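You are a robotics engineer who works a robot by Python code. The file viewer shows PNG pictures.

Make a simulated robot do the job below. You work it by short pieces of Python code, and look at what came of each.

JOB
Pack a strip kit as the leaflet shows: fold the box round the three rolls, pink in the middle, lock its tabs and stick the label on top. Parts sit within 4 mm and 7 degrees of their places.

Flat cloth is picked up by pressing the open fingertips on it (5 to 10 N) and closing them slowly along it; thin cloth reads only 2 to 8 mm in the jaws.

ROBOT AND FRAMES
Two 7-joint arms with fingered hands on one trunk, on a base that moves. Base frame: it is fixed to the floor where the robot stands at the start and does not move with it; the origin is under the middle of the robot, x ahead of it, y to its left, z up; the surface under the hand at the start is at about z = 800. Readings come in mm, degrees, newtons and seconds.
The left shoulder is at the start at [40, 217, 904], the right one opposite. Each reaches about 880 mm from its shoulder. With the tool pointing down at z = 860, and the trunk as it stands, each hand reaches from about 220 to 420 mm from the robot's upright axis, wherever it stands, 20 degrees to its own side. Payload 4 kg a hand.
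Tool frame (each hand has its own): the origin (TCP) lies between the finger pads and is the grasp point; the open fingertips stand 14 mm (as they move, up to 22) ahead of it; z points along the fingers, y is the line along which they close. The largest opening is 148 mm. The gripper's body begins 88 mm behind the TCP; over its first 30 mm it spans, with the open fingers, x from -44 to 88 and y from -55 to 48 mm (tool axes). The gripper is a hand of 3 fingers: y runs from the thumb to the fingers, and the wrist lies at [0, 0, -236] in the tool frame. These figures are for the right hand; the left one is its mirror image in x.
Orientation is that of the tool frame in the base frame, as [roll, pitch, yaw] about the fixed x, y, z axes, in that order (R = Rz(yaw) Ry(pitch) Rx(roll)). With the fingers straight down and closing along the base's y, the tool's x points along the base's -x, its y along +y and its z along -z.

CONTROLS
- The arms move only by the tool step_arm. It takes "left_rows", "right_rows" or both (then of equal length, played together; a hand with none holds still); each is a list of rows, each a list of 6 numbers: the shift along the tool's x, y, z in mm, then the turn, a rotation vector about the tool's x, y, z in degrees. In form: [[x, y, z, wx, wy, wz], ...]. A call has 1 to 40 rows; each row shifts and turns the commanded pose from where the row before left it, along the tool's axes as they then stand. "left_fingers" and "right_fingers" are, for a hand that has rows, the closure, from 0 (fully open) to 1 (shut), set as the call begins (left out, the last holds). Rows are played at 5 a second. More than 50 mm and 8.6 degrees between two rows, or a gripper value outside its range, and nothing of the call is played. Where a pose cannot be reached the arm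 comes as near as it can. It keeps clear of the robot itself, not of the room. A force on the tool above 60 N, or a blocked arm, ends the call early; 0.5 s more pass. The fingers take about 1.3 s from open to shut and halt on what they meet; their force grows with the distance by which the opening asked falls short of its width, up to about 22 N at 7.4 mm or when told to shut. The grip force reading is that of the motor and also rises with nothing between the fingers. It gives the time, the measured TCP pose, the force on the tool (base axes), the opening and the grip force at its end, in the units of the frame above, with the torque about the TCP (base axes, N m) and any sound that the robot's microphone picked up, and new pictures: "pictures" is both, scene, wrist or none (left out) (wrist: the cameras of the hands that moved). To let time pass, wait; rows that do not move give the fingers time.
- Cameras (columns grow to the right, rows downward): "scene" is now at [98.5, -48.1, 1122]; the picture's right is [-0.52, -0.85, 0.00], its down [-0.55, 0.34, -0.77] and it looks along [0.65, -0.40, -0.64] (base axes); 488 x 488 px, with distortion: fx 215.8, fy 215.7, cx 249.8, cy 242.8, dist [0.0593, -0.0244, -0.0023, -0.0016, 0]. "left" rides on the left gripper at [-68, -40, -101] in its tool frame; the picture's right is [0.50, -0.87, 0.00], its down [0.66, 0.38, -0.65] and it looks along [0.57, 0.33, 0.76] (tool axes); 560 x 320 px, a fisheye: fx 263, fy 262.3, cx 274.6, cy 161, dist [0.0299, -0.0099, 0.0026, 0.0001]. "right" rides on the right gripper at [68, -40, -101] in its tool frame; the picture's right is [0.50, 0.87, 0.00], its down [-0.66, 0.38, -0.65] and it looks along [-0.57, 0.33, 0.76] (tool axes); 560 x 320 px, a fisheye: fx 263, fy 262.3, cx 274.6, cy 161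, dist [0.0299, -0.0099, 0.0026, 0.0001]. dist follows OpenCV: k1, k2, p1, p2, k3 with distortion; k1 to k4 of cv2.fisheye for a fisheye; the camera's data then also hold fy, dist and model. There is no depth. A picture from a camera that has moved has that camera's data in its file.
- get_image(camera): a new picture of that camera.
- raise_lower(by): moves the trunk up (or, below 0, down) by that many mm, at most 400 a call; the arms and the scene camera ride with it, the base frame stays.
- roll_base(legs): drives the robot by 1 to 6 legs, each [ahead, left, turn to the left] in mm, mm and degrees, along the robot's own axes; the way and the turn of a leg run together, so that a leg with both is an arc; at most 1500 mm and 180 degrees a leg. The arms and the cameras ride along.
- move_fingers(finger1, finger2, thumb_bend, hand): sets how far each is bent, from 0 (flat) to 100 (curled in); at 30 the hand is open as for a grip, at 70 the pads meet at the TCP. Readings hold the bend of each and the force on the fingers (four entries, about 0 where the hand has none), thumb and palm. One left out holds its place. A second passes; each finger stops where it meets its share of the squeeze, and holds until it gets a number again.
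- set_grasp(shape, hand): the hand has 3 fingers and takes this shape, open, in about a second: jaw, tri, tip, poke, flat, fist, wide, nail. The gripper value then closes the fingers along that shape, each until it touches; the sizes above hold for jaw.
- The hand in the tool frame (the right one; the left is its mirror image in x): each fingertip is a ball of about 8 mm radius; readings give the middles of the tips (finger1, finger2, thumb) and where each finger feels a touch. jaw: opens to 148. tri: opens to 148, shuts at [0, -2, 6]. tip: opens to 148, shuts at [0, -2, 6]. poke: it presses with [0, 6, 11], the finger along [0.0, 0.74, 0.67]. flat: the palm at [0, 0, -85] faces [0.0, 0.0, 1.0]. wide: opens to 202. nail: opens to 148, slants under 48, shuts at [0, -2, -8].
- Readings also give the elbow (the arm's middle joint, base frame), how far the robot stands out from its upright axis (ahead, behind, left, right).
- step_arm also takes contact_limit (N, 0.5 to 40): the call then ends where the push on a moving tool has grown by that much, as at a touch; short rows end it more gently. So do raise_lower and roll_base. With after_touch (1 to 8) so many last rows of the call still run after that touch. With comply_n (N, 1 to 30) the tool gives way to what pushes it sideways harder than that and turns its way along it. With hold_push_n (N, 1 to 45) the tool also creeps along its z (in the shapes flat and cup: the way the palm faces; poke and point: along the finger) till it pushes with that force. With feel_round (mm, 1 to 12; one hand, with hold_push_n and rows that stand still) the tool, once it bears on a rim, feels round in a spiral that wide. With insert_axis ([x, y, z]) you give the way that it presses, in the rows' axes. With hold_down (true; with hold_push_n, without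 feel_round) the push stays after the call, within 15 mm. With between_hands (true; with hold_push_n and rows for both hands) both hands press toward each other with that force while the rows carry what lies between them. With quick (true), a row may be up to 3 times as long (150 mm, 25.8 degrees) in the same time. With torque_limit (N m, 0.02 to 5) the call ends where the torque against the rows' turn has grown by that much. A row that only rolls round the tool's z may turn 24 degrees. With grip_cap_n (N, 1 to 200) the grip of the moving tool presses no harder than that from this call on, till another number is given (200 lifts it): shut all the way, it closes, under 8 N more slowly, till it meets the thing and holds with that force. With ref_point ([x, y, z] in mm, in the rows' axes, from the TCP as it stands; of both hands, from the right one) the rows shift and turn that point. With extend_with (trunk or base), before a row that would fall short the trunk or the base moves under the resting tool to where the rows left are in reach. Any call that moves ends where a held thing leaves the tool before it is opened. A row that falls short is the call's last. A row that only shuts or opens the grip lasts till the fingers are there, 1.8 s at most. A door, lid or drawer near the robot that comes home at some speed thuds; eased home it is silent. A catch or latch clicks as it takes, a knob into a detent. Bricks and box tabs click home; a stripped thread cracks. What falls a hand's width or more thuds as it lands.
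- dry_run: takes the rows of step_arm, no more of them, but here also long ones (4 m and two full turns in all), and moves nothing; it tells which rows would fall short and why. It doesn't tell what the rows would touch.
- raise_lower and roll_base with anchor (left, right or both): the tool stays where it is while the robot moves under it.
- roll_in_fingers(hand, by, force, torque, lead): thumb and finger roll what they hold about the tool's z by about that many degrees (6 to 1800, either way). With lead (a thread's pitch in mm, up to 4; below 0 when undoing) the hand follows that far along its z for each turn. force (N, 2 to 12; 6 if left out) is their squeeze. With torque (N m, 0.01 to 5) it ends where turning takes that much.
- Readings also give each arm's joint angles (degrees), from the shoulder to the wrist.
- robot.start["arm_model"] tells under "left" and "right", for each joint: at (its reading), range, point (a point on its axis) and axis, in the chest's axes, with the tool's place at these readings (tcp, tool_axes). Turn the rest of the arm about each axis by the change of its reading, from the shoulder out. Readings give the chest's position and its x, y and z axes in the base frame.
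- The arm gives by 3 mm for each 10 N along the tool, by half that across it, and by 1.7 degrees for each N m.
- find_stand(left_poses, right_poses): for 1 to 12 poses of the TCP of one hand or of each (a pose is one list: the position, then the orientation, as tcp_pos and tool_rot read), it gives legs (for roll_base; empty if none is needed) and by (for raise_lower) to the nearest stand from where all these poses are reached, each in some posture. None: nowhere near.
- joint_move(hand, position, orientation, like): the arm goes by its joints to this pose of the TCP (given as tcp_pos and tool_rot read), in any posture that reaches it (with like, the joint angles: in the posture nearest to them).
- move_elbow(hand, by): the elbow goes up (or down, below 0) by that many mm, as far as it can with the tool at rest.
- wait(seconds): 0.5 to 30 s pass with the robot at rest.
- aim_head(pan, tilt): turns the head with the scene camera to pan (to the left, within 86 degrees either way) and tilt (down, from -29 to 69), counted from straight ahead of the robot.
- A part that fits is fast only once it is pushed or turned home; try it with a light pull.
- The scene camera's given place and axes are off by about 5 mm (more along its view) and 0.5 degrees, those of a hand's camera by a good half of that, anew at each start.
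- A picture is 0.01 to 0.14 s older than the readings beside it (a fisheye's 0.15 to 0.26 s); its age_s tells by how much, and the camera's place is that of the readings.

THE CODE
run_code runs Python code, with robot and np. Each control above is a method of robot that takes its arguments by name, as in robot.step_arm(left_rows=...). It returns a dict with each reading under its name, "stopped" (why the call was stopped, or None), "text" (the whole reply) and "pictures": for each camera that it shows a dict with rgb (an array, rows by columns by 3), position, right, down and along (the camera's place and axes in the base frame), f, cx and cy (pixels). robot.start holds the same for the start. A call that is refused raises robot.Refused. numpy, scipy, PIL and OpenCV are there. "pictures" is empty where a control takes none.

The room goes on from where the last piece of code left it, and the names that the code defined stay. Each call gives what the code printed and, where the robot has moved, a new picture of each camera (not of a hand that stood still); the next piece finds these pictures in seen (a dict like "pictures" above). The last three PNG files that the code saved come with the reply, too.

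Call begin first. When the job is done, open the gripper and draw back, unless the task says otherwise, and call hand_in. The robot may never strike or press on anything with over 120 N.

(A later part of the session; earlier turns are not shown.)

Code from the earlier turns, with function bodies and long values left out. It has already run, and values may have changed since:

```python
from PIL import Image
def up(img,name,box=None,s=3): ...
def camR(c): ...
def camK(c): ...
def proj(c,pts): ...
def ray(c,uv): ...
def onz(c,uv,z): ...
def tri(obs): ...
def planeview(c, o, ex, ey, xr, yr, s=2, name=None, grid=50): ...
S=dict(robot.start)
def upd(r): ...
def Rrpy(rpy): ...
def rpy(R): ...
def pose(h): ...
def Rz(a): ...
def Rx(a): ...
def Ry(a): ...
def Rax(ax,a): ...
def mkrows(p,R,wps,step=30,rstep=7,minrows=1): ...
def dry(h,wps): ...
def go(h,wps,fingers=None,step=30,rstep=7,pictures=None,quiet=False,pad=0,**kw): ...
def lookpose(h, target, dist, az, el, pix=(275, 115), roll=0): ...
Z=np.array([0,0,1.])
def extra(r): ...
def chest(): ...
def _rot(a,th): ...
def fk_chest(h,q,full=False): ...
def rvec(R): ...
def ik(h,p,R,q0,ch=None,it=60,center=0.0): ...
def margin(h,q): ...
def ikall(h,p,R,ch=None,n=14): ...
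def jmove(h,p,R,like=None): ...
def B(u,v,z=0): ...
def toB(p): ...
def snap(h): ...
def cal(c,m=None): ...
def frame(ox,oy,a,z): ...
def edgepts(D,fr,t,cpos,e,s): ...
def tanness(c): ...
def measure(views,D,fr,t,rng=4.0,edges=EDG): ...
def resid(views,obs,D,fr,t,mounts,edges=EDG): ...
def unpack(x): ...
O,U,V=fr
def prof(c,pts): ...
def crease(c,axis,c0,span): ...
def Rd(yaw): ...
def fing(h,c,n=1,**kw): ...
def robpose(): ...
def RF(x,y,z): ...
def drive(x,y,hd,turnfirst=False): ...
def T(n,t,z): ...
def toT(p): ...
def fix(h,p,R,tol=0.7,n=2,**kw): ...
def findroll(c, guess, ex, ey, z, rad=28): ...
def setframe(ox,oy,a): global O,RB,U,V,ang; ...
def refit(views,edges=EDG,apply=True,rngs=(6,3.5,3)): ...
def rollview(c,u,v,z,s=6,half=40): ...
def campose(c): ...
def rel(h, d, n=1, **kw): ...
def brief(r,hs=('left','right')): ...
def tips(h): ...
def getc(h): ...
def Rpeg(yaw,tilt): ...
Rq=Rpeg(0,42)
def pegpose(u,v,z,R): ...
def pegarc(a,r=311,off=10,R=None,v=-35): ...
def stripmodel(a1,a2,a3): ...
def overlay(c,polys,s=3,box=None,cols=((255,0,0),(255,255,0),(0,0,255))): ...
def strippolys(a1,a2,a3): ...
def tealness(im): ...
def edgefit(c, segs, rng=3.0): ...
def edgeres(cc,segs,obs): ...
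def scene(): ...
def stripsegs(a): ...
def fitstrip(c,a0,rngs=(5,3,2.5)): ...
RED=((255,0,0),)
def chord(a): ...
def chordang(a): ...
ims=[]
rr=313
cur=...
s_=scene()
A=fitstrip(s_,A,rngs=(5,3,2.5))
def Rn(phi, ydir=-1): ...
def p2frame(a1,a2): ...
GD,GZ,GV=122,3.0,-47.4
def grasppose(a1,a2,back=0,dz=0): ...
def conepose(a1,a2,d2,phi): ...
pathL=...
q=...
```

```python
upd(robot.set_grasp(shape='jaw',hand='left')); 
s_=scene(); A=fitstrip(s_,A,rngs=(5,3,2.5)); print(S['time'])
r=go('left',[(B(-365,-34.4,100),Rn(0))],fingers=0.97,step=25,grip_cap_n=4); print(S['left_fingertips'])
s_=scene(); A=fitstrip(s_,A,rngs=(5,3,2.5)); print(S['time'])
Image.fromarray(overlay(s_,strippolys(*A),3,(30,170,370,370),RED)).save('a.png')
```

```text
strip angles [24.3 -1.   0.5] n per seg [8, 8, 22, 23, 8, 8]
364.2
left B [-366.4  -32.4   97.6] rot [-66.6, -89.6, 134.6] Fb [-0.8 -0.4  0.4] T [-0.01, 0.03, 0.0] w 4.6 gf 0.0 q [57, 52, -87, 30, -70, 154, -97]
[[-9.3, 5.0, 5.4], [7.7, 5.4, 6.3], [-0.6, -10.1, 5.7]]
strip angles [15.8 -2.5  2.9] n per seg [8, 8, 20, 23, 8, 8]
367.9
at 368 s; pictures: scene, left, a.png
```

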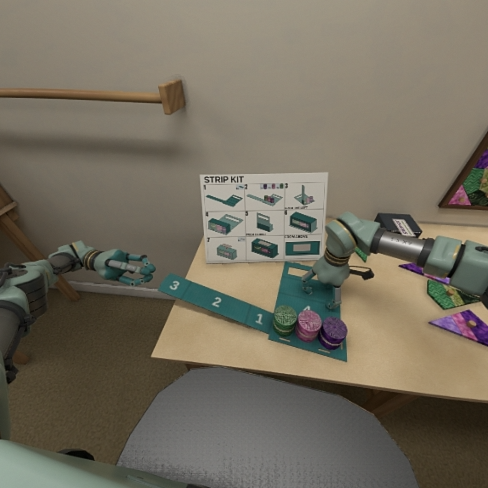

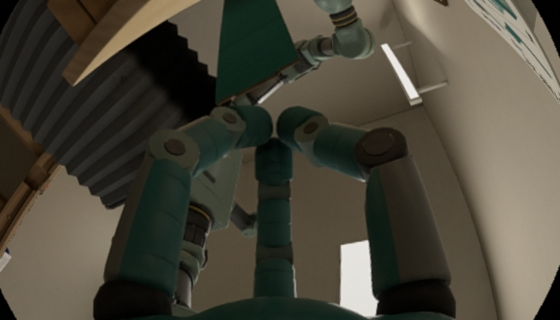

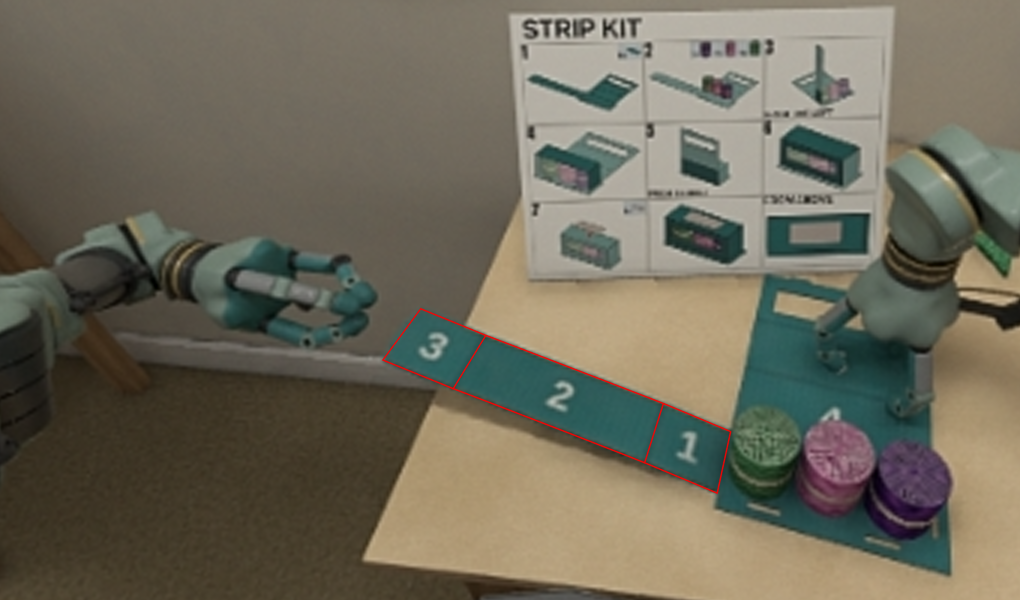

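```python
upd(robot.set_grasp(shape='poke',hand='left'))
r=go('left',[pegpose(-385,-35,70,Rq)],step=25,quiet=True)
r=go('left',[pegpose(-365,-35,-13,Rq)],step=20,pad=1)
s_=scene(); A=fitstrip(s_,[2,0,0],rngs=(7,4,2.5)); print(S['time'])
r=go('left',[pegpose(-315,-35,-13,Rq)],step=6,contact_limit=2); print(tips('left')[2])
assert not r['stopped']
r=go('left',[pegarc(a,311-a*0.05) for a in range(0,41,4)],step=12,pad=1)
s_=scene(); A=fitstrip(s_,[30,12,1],rngs=(7,4,2.5))
Image.fromarray(overlay(s_,strippolys(*A),3,(30,170,370,370),RED)).save('a.png')
```

```text
left B [-368.4  -35.8  -10.7] rot [138.3, 0.2, -22.6] Fb [ 0.7 -0.3  0.6] T [-0.01, 0.0, 0.0] w 0.0 gf 0.0 q [69, 66, -96, 70, -68, 82, 48]
strip angles [ 1.9 -2.6  1.8] n per seg [8, 8, 23, 23, 5, 8]
375.2
left B [-320.   -35.6  -10. ] rot [137.6, 0.1, -22.1] Fb [ 1.  -0.5 -0.1] T [0.01, 0.0, -0.03] w 0.0 gf 0.0 q [71, 66, -99, 81, -66, 73, 59]
[-315.7  -35.1  -14.3]
left B [-248.   -35.4  194.5] rot [138.3, -0.4, -22.2] Fb [ 0.5  0.9 -0.1] T [-0.01, -0.01, 0.03] w 0.0 gf 0.1 q [94, 70, -92, 103, -76, 85, 89]
strip angles [34.2  6.7  0.6] n per seg [8, 8, 23, 23, 8, 8]
at 382 s; pictures: scene, left, a.png
```

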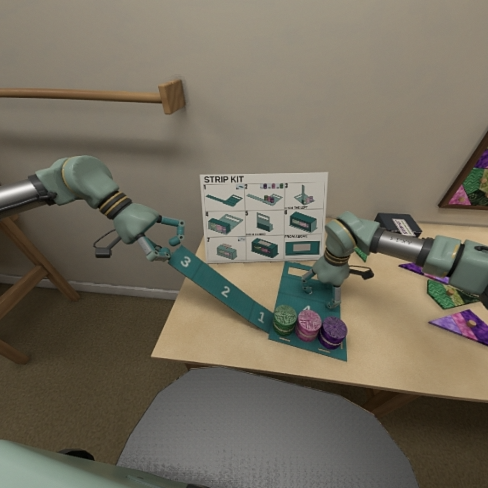

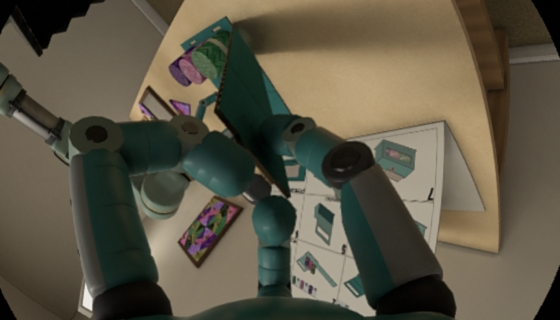

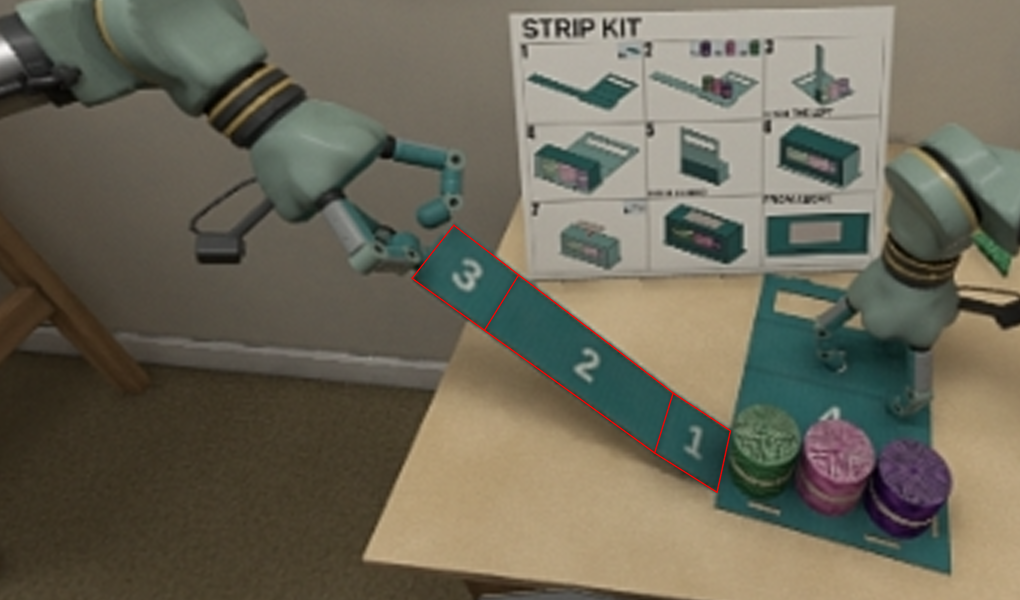

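```python
r=go('left',[pegarc(a,309-max(0,a-55)*0.4) for a in range(45,81,5)],step=14,pad=1)
s_=scene(); A=fitstrip(s_,[73,9,1],rngs=(5,3,2.5)); ims=[overlay(s_,strippolys(*A),3,(170,130,370,370),RED)]
def peg2(a1,a2,d2,R=None):
    c2,d,n=p2frame(a1,a2); q=c2+d2*d-10*n; return pegpose(q[0],-34.4,q[1],Rq if R is None else R)
r=go('left',[peg2(79,9,225),peg2(83,9,200),peg2(84,8,160),peg2(85,7,115)],step=12,pad=2)
s_=scene(); A=fitstrip(s_,[85,7,0],rngs=(3,2.5)); ims.append(overlay(s_,strippolys(*A),3,(170,130,370,370),RED))
Image.fromarray(np.hstack(ims)).save('a.png')
```

```text
left B [-66.1 -33.  297.1] rot [138.2, 0.2, -22.2] Fb [ 0.2  0.1 -0.1] T [-0.01, 0.01, 0.0] w 0.0 gf 0.1 q [104, 50, -86, 113, -75, 74, 127]
strip angles [71.2 10.9  1.4] n per seg [8, 6, 23, 18, 7, 3]
left B [-17.2 -34.3 189.8] rot [137.6, 0.1, -22.1] Fb [ 0.3 -1.2  0.2] T [0.0, -0.05, 0.0] w 0.0 gf 0.1 q [92, 45, -92, 118, -86, 59, 137]
strip angles [81.8 12.3  0. ] n per seg [7, 0, 6, 2, 0, 0]
at 390 s; pictures: scene, left, a.png
```

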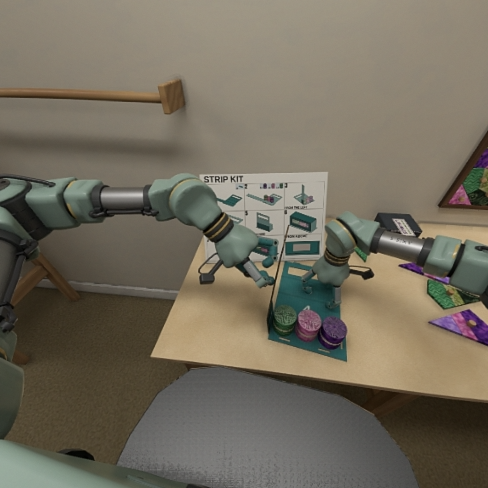

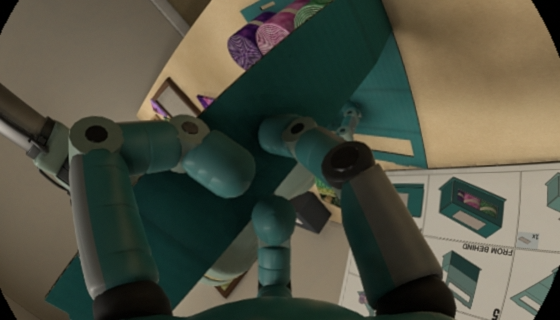

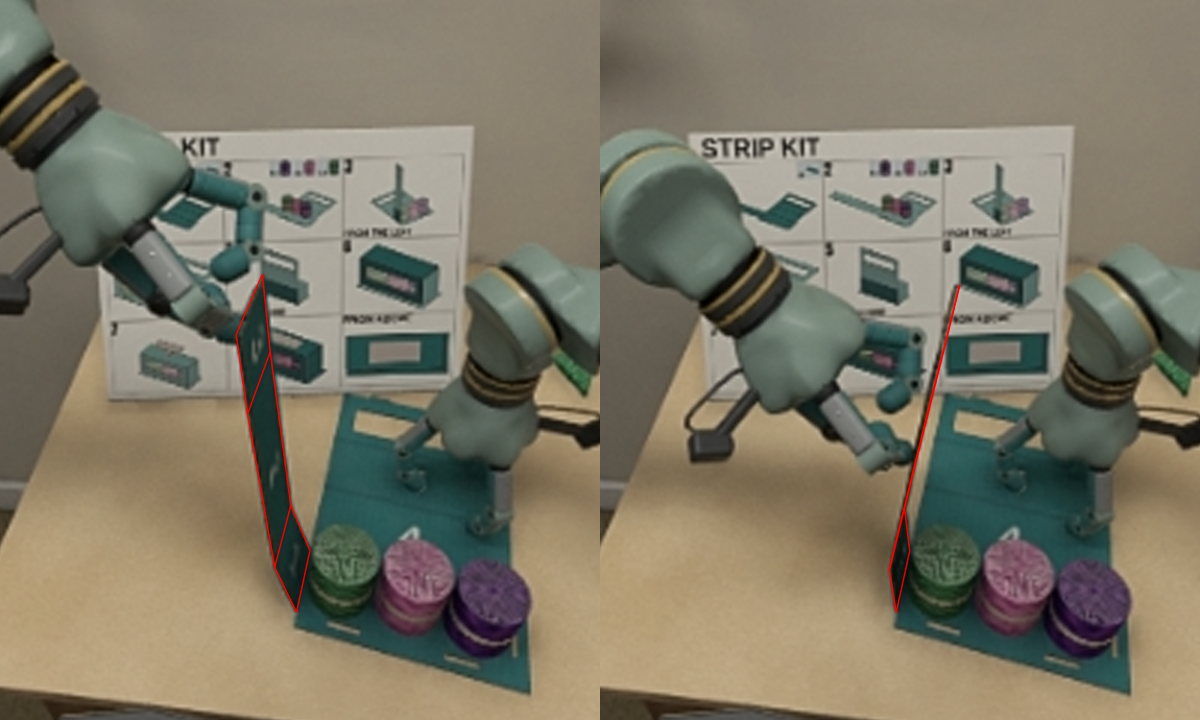

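```python
rel('right',30*Z,3)
Rf=Rpeg(180,15)
top=stripmodel(*A)[-1]; print(top)
r=go('right',[(B(140,80,160),Rd(240)),(B(130,0,340),Rf),(B(top[0]+3,-34.4,372),Rf)],step=30,fingers=0.65,pad=2)
print(tips('right'))
c=getc('right'); s_=scene(); A=fitstrip(s_,A,rngs=(3,2.5))
Image.fromarray(overlay(c,strippolys(*A),2,None,RED)).save('a.png')
Image.fromarray(overlay(s_,strippolys(*A),3,(170,100,400,370),RED)).save('b.png')
```

```text
[  7.9 322.8]
right B [ 12.1 -35.  372.3] rot [164.8, 0.2, 157.5] Fb [ 0.1 -0.6  0.7] T [-0.03, 0.02, 0.0] w 51.0 gf 0.0 q [108, 18, -68, 99, -110, 121, 141]
[[ -6.  -64.3 370.8]
 [ -5.6  -6.7 371.2]
 [ 43.8 -35.6 357.1]]
strip angles [83.8  8.   0. ] n per seg [8, 0, 2, 0, 0, 0]
at 395 s; pictures: scene, right, a.png, b.png
```

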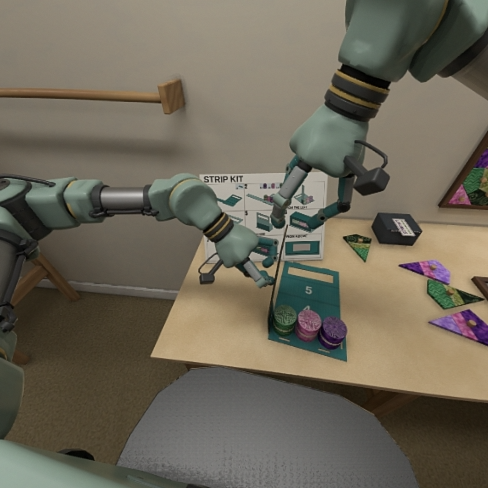

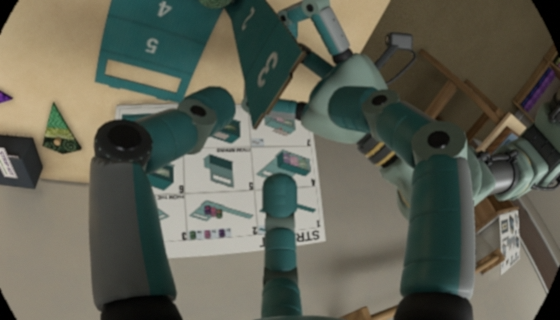

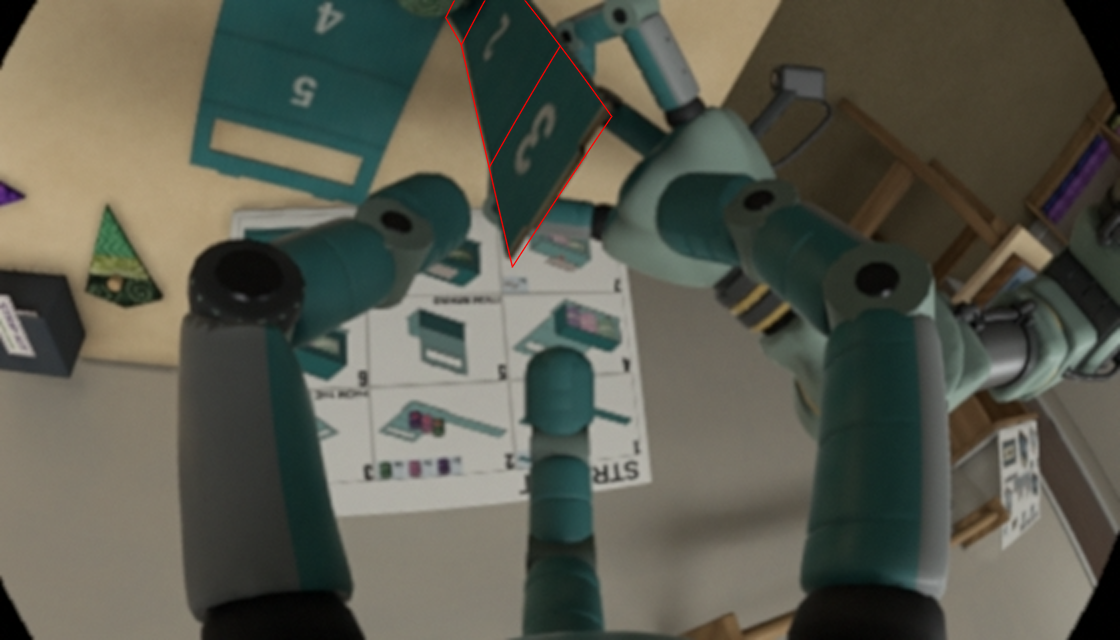

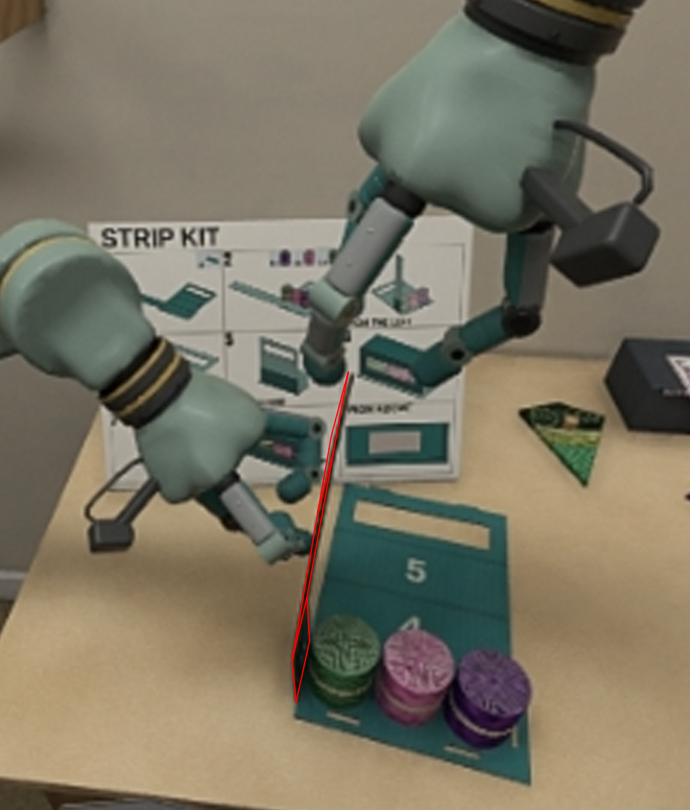

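```python
r=go('right',[(B(-1,-34.4,350),Rf),(B(-3,-34.4,302),Rf)],step=10,pad=1); print(tips('right'))
c1=getc('right')
r=go('right',[(B(4,-34.4,302),Rf)],step=3,fingers=0.87,pad=3); print(tips('right'))
r=rel('left',-25*U,5,pad=2)
c=getc('right'); s_=scene(); A=fitstrip(s_,[82,11,1],rngs=(3,2.5))
Image.fromarray(np.vstack([overlay(c1,[],2,None,RED),overlay(c,strippolys(*A),2,None,RED)])).save('a.png')
Image.fromarray(overlay(s_,strippolys(*A),3,(170,100,400,370),RED)).save('b.png')
```

```text
right B [ -3.9 -33.2 301. ] rot [165.0, 0.1, 158.1] Fb [-0.9  0.4  0. ] T [-0.01, 0.0, 0.0] w 51.0 gf 0.1 q [100, 18, -71, 104, -114, 115, 146]
[[-21.6 -62.6 299.5]
 [-21.9  -5.  299.8]
 [ 27.9 -33.5 286. ]]
right B [  3.9 -34.8 301.3] rot [165.1, 0.2, 158.1] Fb [-1.  -0.8 -0.4] T [0.01, -0.01, 0.0] w 18.6 gf 0.0 q [100, 19, -70, 106, -114, 116, 146]
[[ -6.9 -49.5 297.7]
 [ -6.5 -20.  297.8]
 [ 18.4 -34.9 290.6]]
strip angles [83.4 11.   1. ] n per seg [5, 0, 0, 0, 0, 0]
at 400 s; pictures: scene, right, left, a.png, b.png
```

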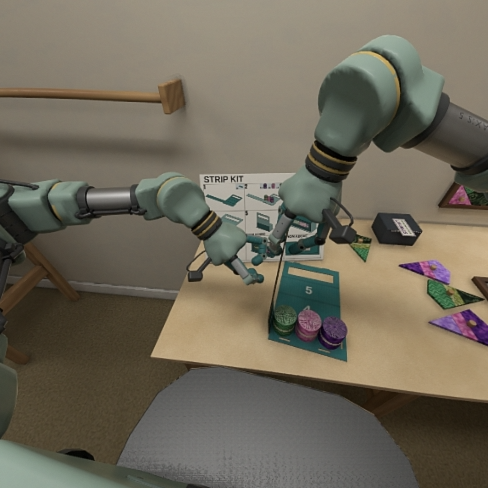

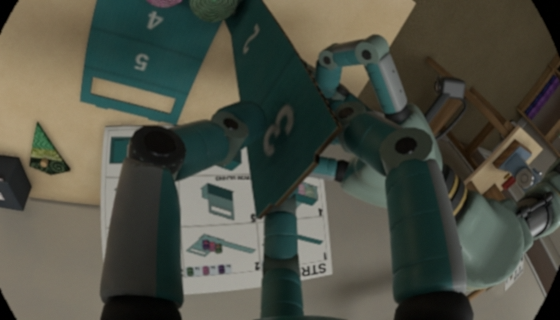

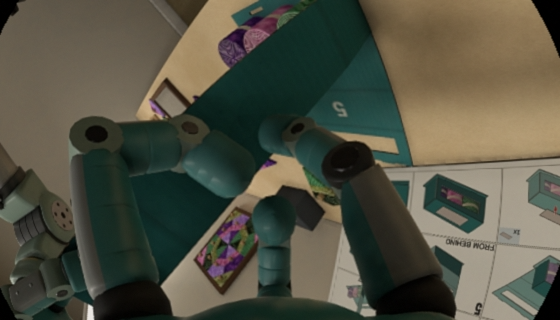

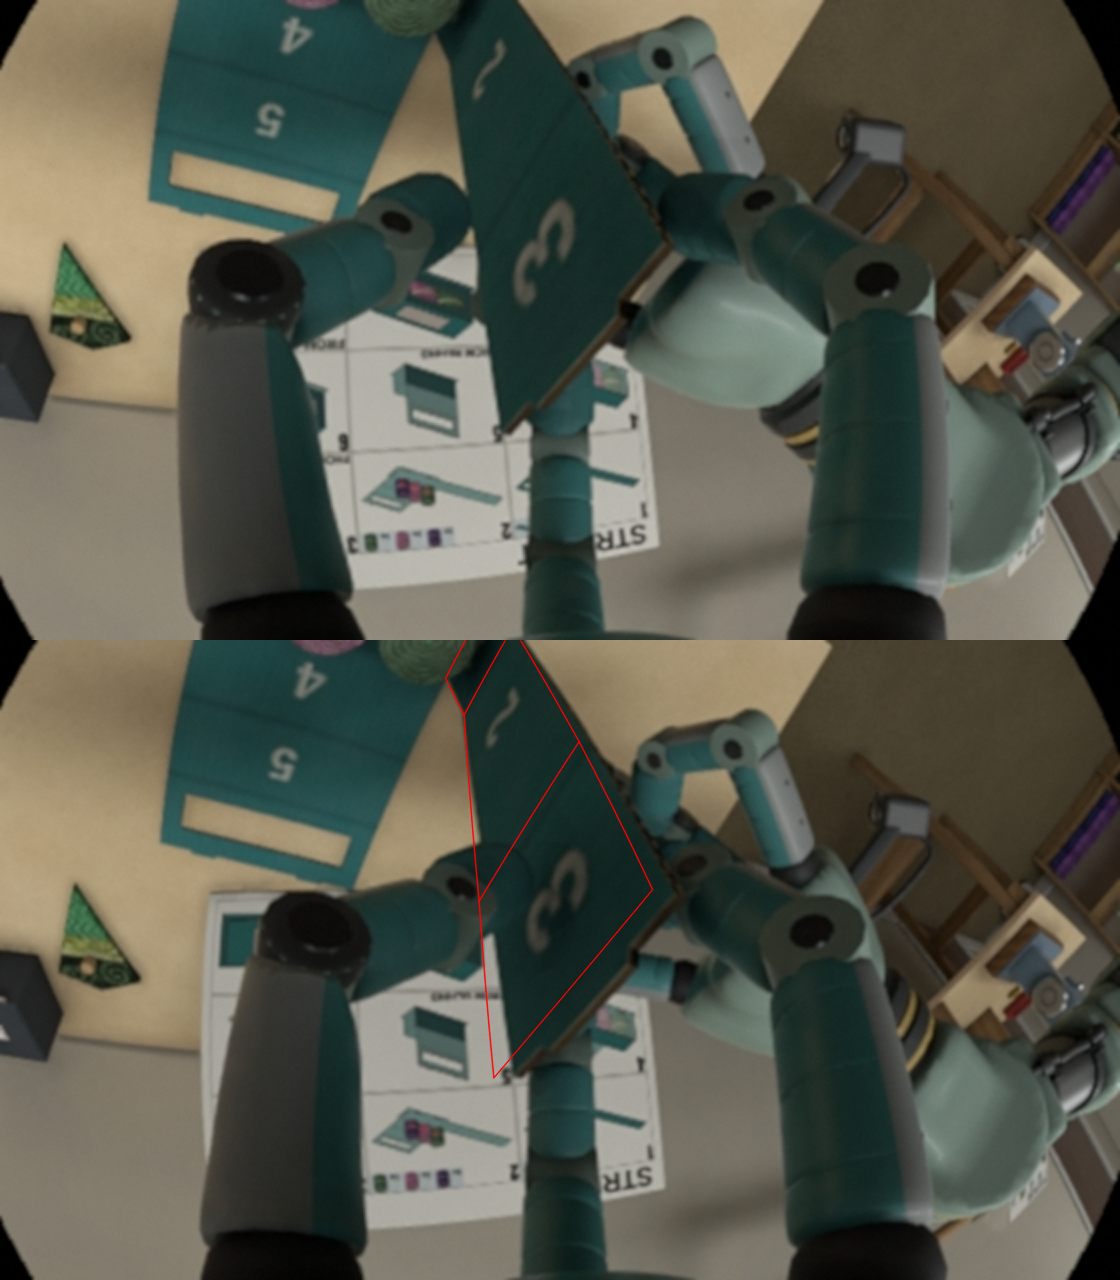

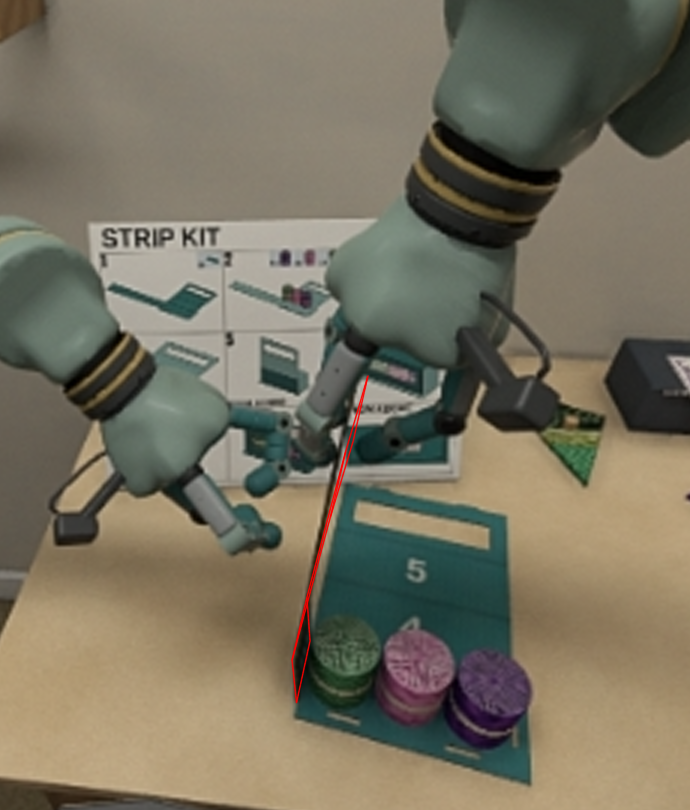

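```python
rel('left',-90*U,4)
upd(robot.set_grasp(shape='jaw',hand='left'))
A=np.array([82,11,1.])
w=grasppose(82,11,back=90); print(dry('left',[w,grasppose(82,11),grasppose(89,45),grasppose(90,90)]))
r=go('left',[w],step=25,fingers=0.15)
r=go('left',[grasppose(82,11,back=40)],step=15,pad=2); print(tips('left'))
c=getc('left'); cr=getc('right'); s_=scene()
Image.fromarray(np.vstack([overlay(c,strippolys(*A),2,None,RED),overlay(cr,strippolys(*A),2,None,RED)])).save('a.png')
Image.fromarray(overlay(s_,strippolys(*A),4,(170,150,370,370),RED)).save('b.png')
```

```text
left hand would fall short: row 22, 23, 24, 25, 26, 27 (row 22: the arm would meet the other arm; short by 8.0 mm and 4.0 degrees; the last pose is in reach with the trunk moved by 50.0 mm; with extend_with the robot looks for a place from which the rows are in reach)
left fingertips at the last pose, as now bent (base frame): [[273.0, -196.0, 868.0], [220.0, -323.0, 867.0], [359.0, -306.0, 868.0]]
left B [-96.9 -48.2 198. ] rot [179.9, -86.9, -112.2] Fb [-1.1 -0.8 -0.3] T [-0.01, 0.02, -0.01] w 126.0 gf 0.0 q [45, 59, -56, 108, -44, 61, -13]
left B [-45.8 -47.6 194.9] rot [178.6, -86.8, -110.8] Fb [ 0.7 -0.3  0.3] T [-0.01, 0.03, 0.01] w 126.0 gf 0.1 q [47, 54, -59, 111, -46, 52, -6]
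[[-43.  -82.8 133.7]
 [-37.  -81.8 255.5]
 [-39.6  23.6 195.2]]
at 407 s; pictures: scene, left, a.png, b.png
```

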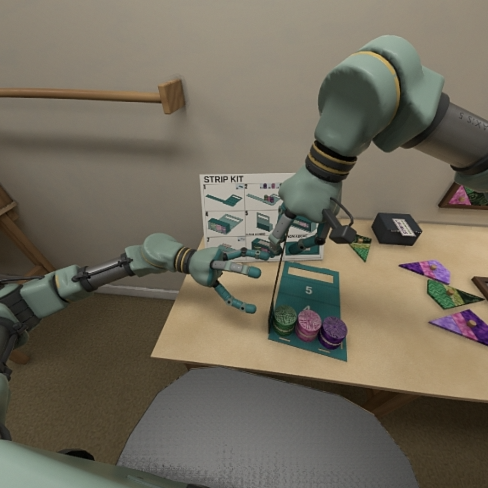

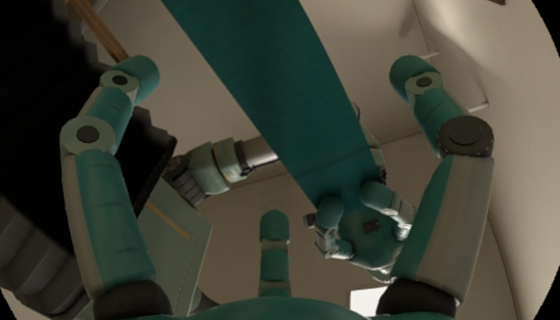

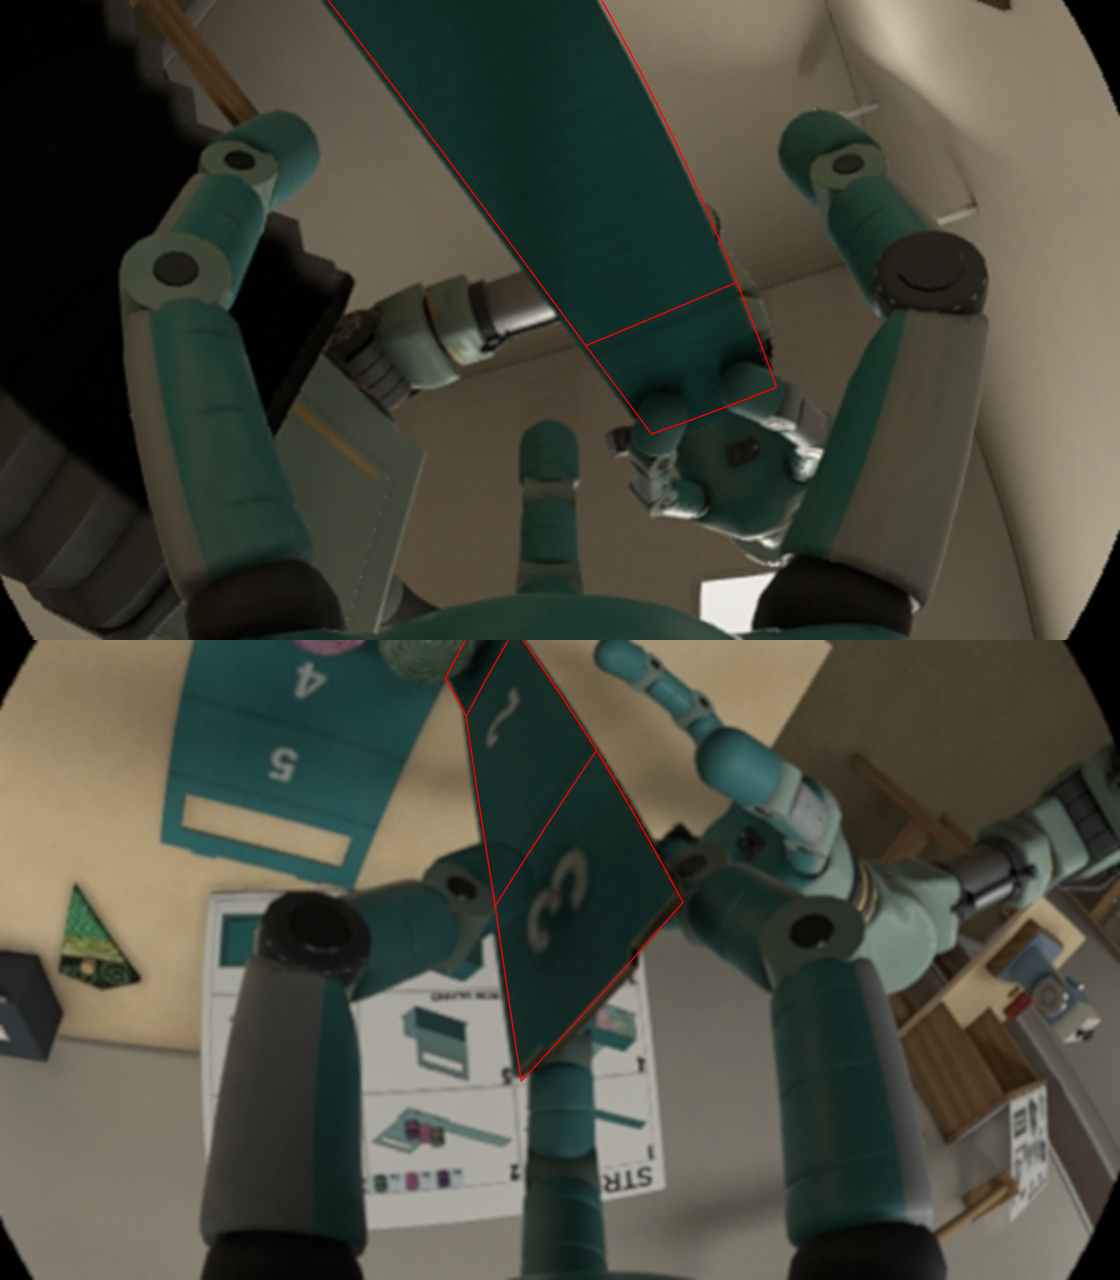

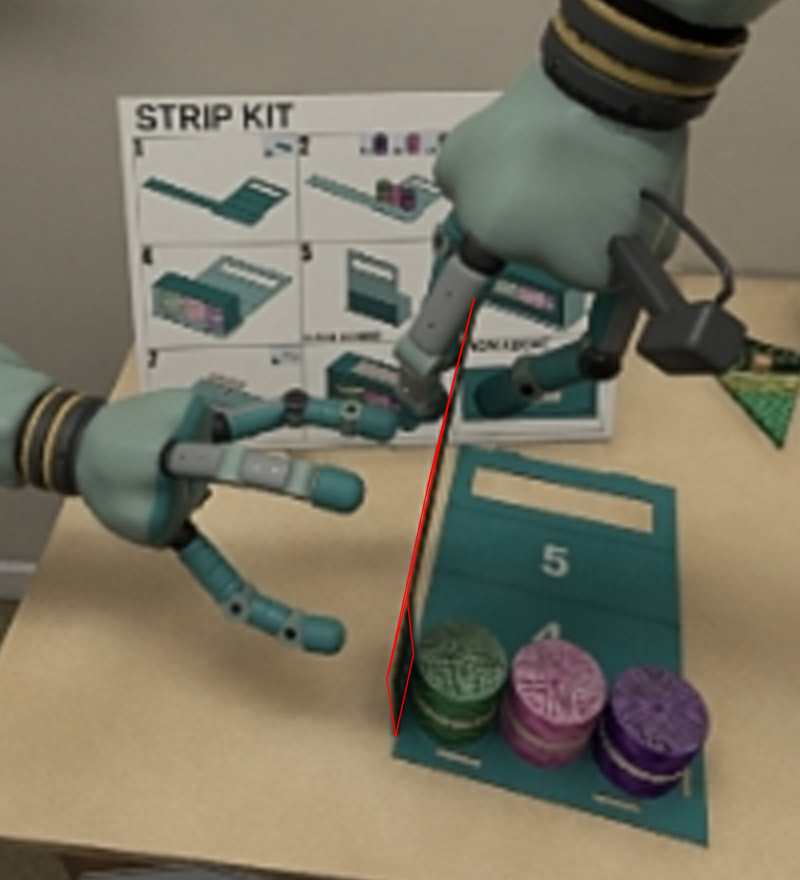

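```python
GV=-48.2
r=go('left',[grasppose(82.5,10,back=15)],step=10,quiet=True)
r=go('left',[grasppose(82.5,10)],step=5,pad=1,fingers=0.27); print(tips('left'))
r=fing('left',1.0,4,grip_cap_n=5); brief(r); print(tips('left'),S['left_finger forces'],S['left_fingertips'])
c=getc('left'); cr=getc('right'); s_=scene(); A=np.array([83,9.5,1])
Image.fromarray(np.vstack([overlay(c,strippolys(*A),2,None,RED),overlay(cr,strippolys(*A),2,None,RED)])).save('a.png')
Image.fromarray(overlay(s_,[],5,(200,190,360,370),RED)).save('b.png')
```

```text
left B [ -7.1 -46.8 194.6] rot [-179.2, -88.0, -112.8] Fb [-0.2  0.5  0.1] T [-0.04, 0.01, 0.0] w 107.2 gf 0.0 q [47, 49, -61, 112, -48, 46, -2]
[[ -3.2 -77.5 141.1]
 [  1.  -76.7 247.1]
 [ -1.6  15.8 194.1]]
left B [ -7.  -46.6 194.2] rot [178.6, -87.9, -110.9] Fb [ 0.5 -0.4 -0.1] T [0.03, 0.06, -0.03] w 85.8 gf 0.1 q [47, 49, -61, 112, -48, 46, -2]
right B [  3.7 -34.7 301.3] rot [165.2, 0.2, 158.1] Fb [-0.3 -1.1 -0.4] T [0.03, 0.02, 0.0] w 18.5 gf 0.1 q [100, 19, -70, 106, -114, 116, 146]
[[ -2.8 -69.  157.8]
 [  0.7 -73.9 242.4]
 [ -1.1   8.7 194. ]] [1.5, 0.1, 0.0, 0.0, 0.9, 0.0] [[-36.2, 22.4, 5.5], [48.4, 27.3, 5.9], [0.1, -55.3, 5.8]]
at 412 s; pictures: scene, left, a.png, b.png
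```

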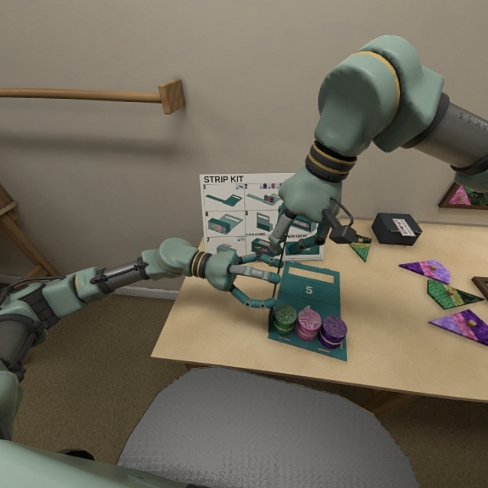

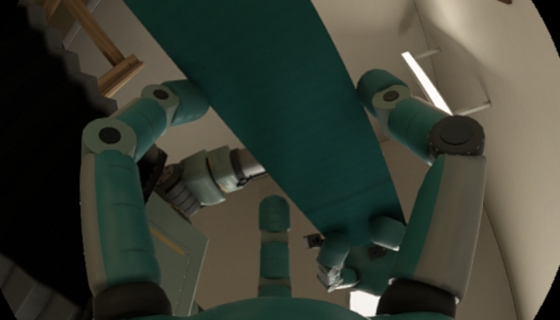

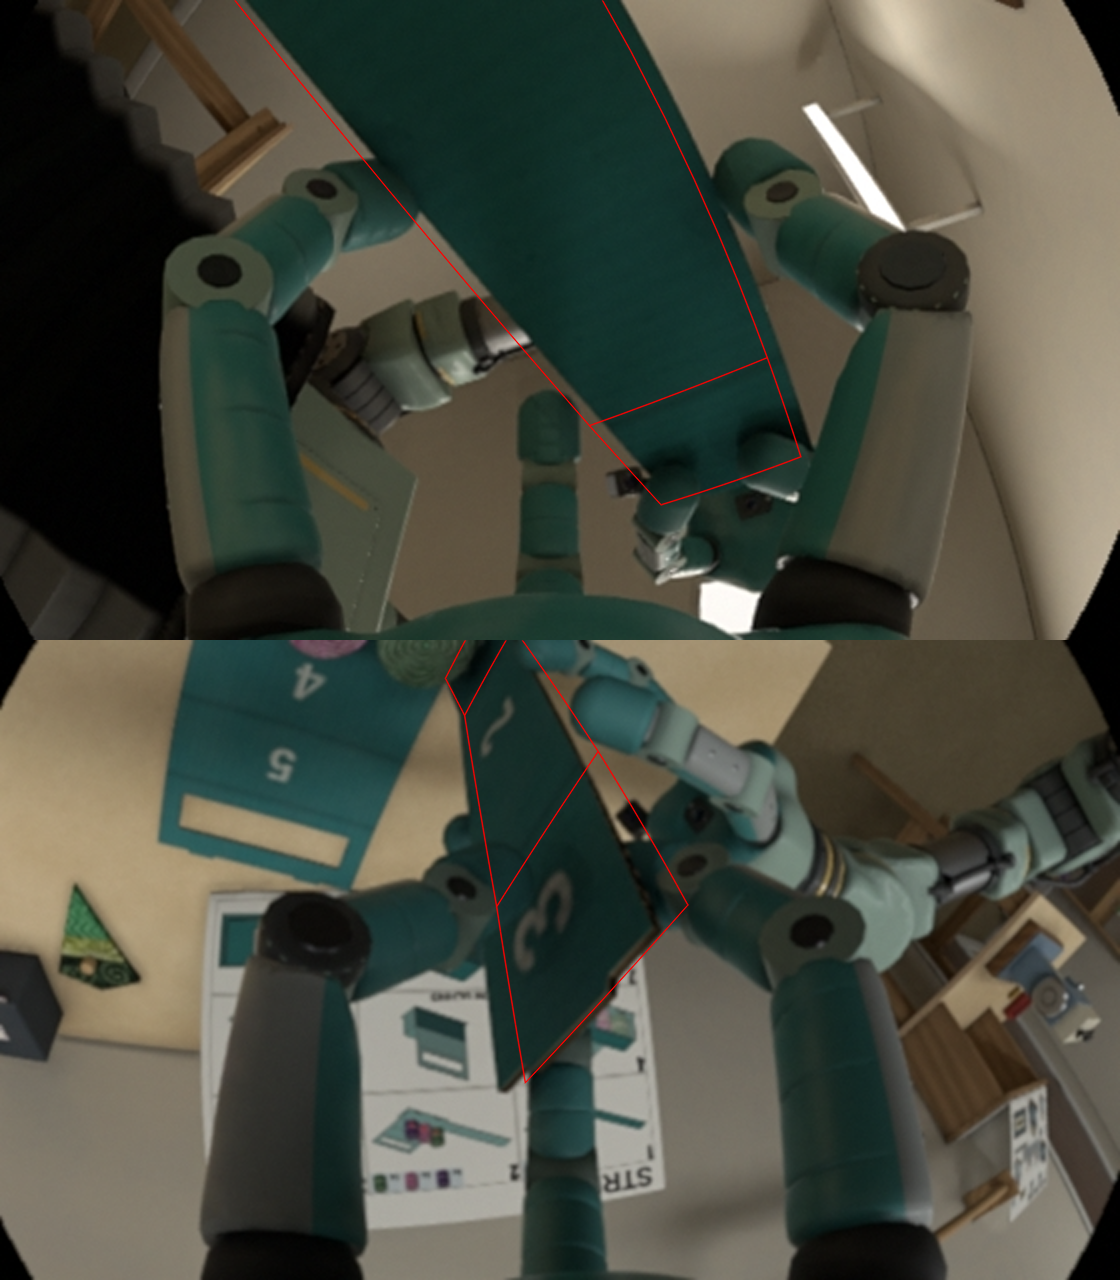

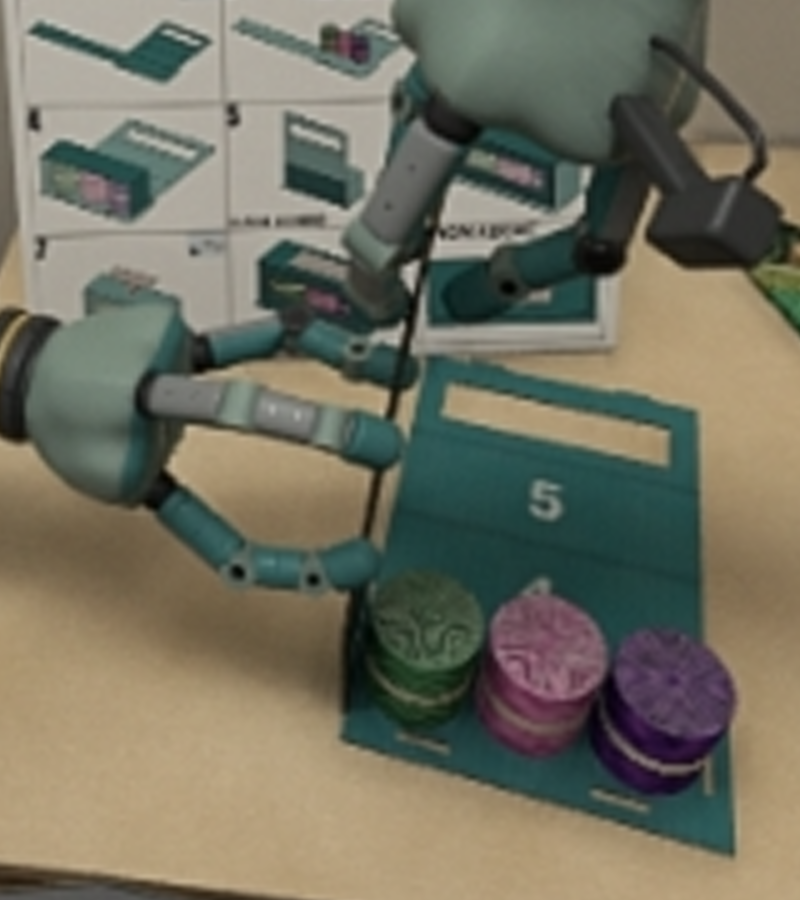

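```python
r=upd(robot.step_arm(left_rows=[[0]*6]*6)); brief(r,('left',)); print(tips('left'),S['left_finger forces'],S['left_fingertips'],S['left_bend'])
print([k for k in r if 'touch' in k], [r[k] for k in r if 'touch' in k])
```

```text
left B [ -6.9 -46.3 194.1] rot [177.2, -87.9, -109.3] Fb [ 0.7 -0.8  0.7] T [0.02, 0.04, 0.01] w 77.8 gf 5.1 q [47, 49, -61, 112, -48, 46, -2]
[[ -2.1 -67.4 164.9]
 [  0.8 -69.2 233. ]
 [ -1.    8.1 193.5]] [4.9, 0.0, 0.0, 0.0, 4.7, 0.0] [[-29.0, 21.0, 5.8], [39.1, 22.9, 6.2], [-0.3, -54.4, 6.0]] [55.0, 50.0, 46.0]
['left_touch'] [[[-29.7, 14.7, 6.5], None, [-0.2, -47.3, 5.5]]]
at 414 s; pictures: scene, left
```

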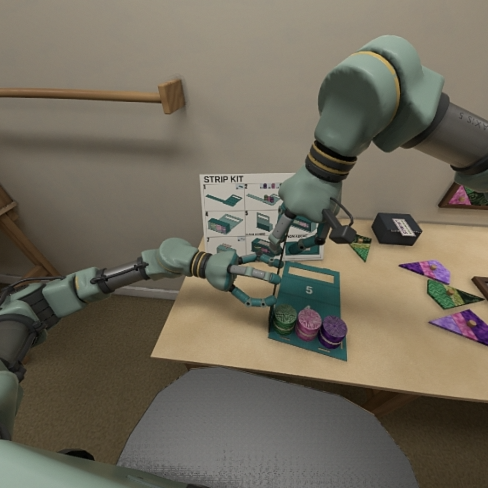

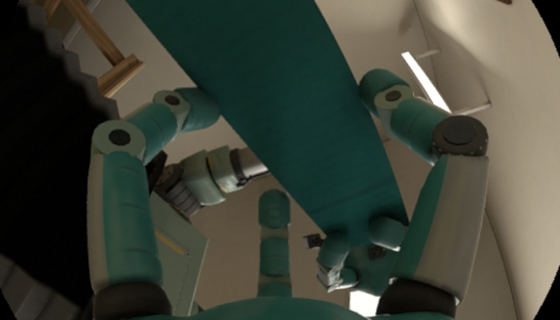

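```python
r=rel('left',-4.5*V,3,pad=6); brief(r,('left',)); print(S['left_finger forces'],S['left_fingertips'],S['left_bend'],r.get('left_touch'))
cr=getc('right'); s_=scene()
Image.fromarray(overlay(cr,strippolys(*A)+[[(0,0,3),(0,210,3),(184.3,210,3),(184.3,0,3)]],2,None,RED)).save('a.png')
Image.fromarray(overlay(s_,[[(0,-78.6,0),(195.7,-78.6,0),(195.7,0,3)],[(0,0,3),(0,210,3),(184.3,210,3),(184.3,0,3)]],5,(200,190,360,370),RED)).save('b.png')
```

```text
left B [ -7.9 -51.7 194. ] rot [179.3, -88.0, -111.5] Fb [ 1.1 -0.5  0.2] T [0.01, 0.04, 0.0] w 76.7 gf 4.0 q [47, 49, -61, 113, -48, 45, -1]
[4.5, 0.2, 0.0, 0.1, 4.9, 0.1] [[-29.0, 21.0, 5.8], [37.7, 23.2, 5.8], [0.1, -52.2, 6.0]] [55.0, 50.0, 46.0] [[-29.5, 14.4, 6.0], [37.8, 15.6, 5.7], [-0.3, -47.1, 5.6]]
at 416 s; pictures: scene, left, a.png, b.png
```

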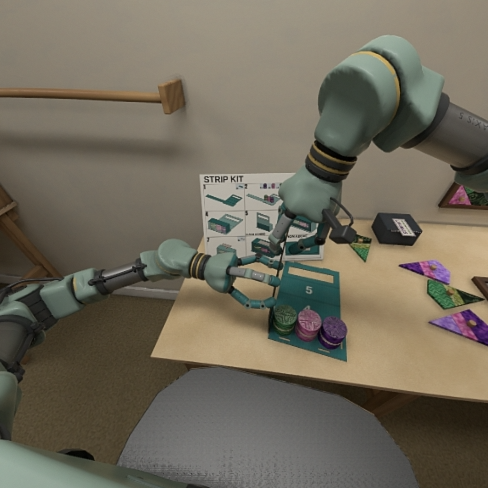

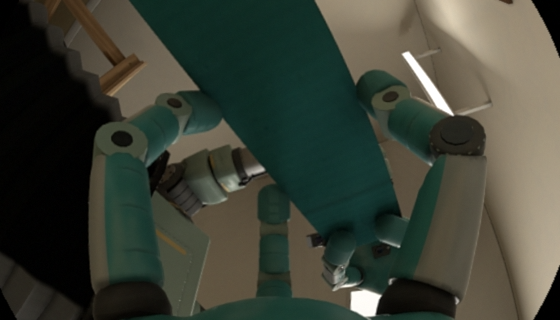

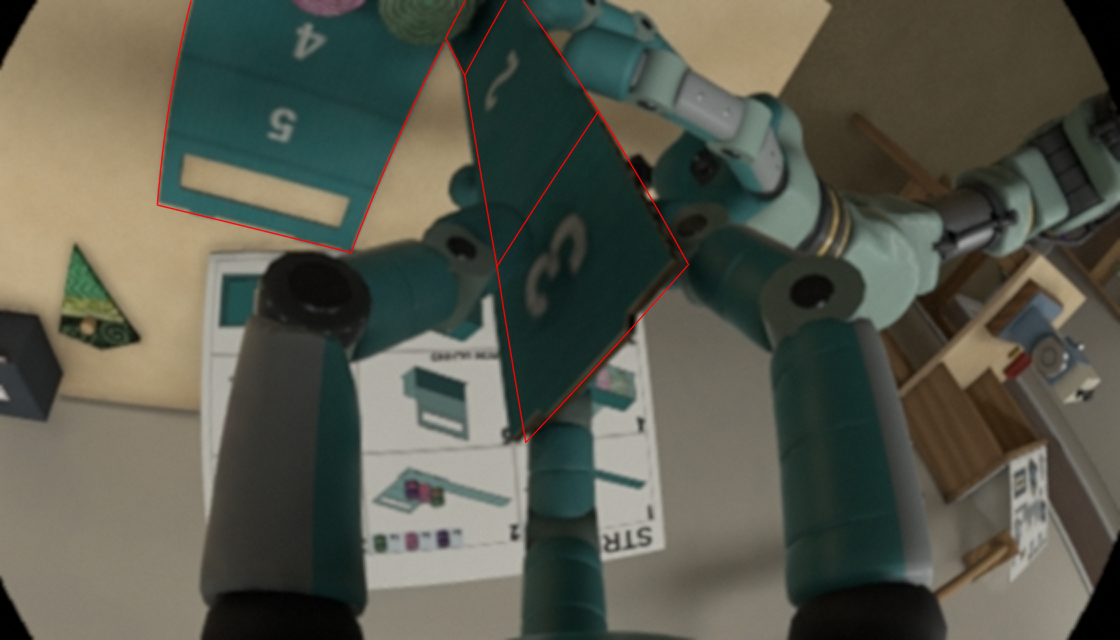

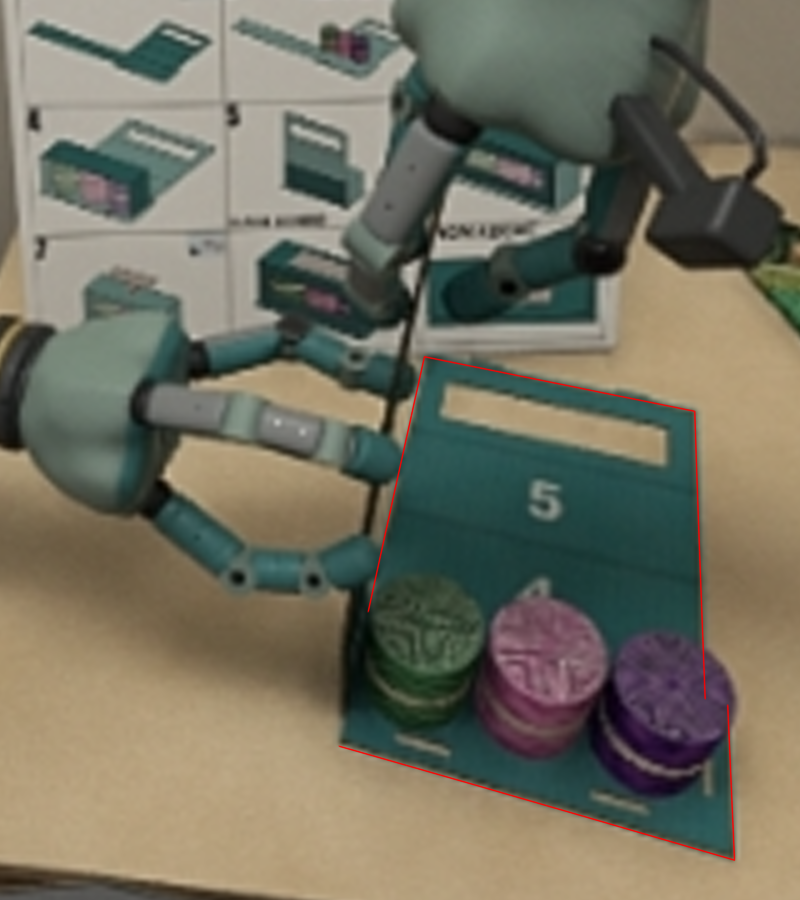

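```python
def fstate(h,r): print(' forces',S[h+'_finger forces'],'tips',S[h+'_fingertips'],'bend',S[h+'_bend'],'touch',r.get(h+'_touch'))
r=upd(robot.move_fingers(hand='left',finger2=56)); brief(r,('left',)); fstate('left',r)
```

```text
left B [ -7.9 -51.7 194.1] rot [-179.9, -87.9, -112.3] Fb [-0.1 -0.3 -1. ] T [0.0, 0.0, 0.04] w 64.6 gf 5.3 q [47, 49, -61, 113, -48, 45, -1]
 forces [3.4, 1.6, 0.1, 0.0, 5.2, 0.0] tips [[-29.0, 21.0, 5.8], [37.4, 22.0, 5.8], [0.1, -52.2, 6.0]] bend [55.0, 51.0, 46.0] touch [[-29.2, 14.6, 5.3], [36.9, 13.8, 6.2], [0.0, -47.3, 6.0]]
at 417 s; pictures: scene, left
```

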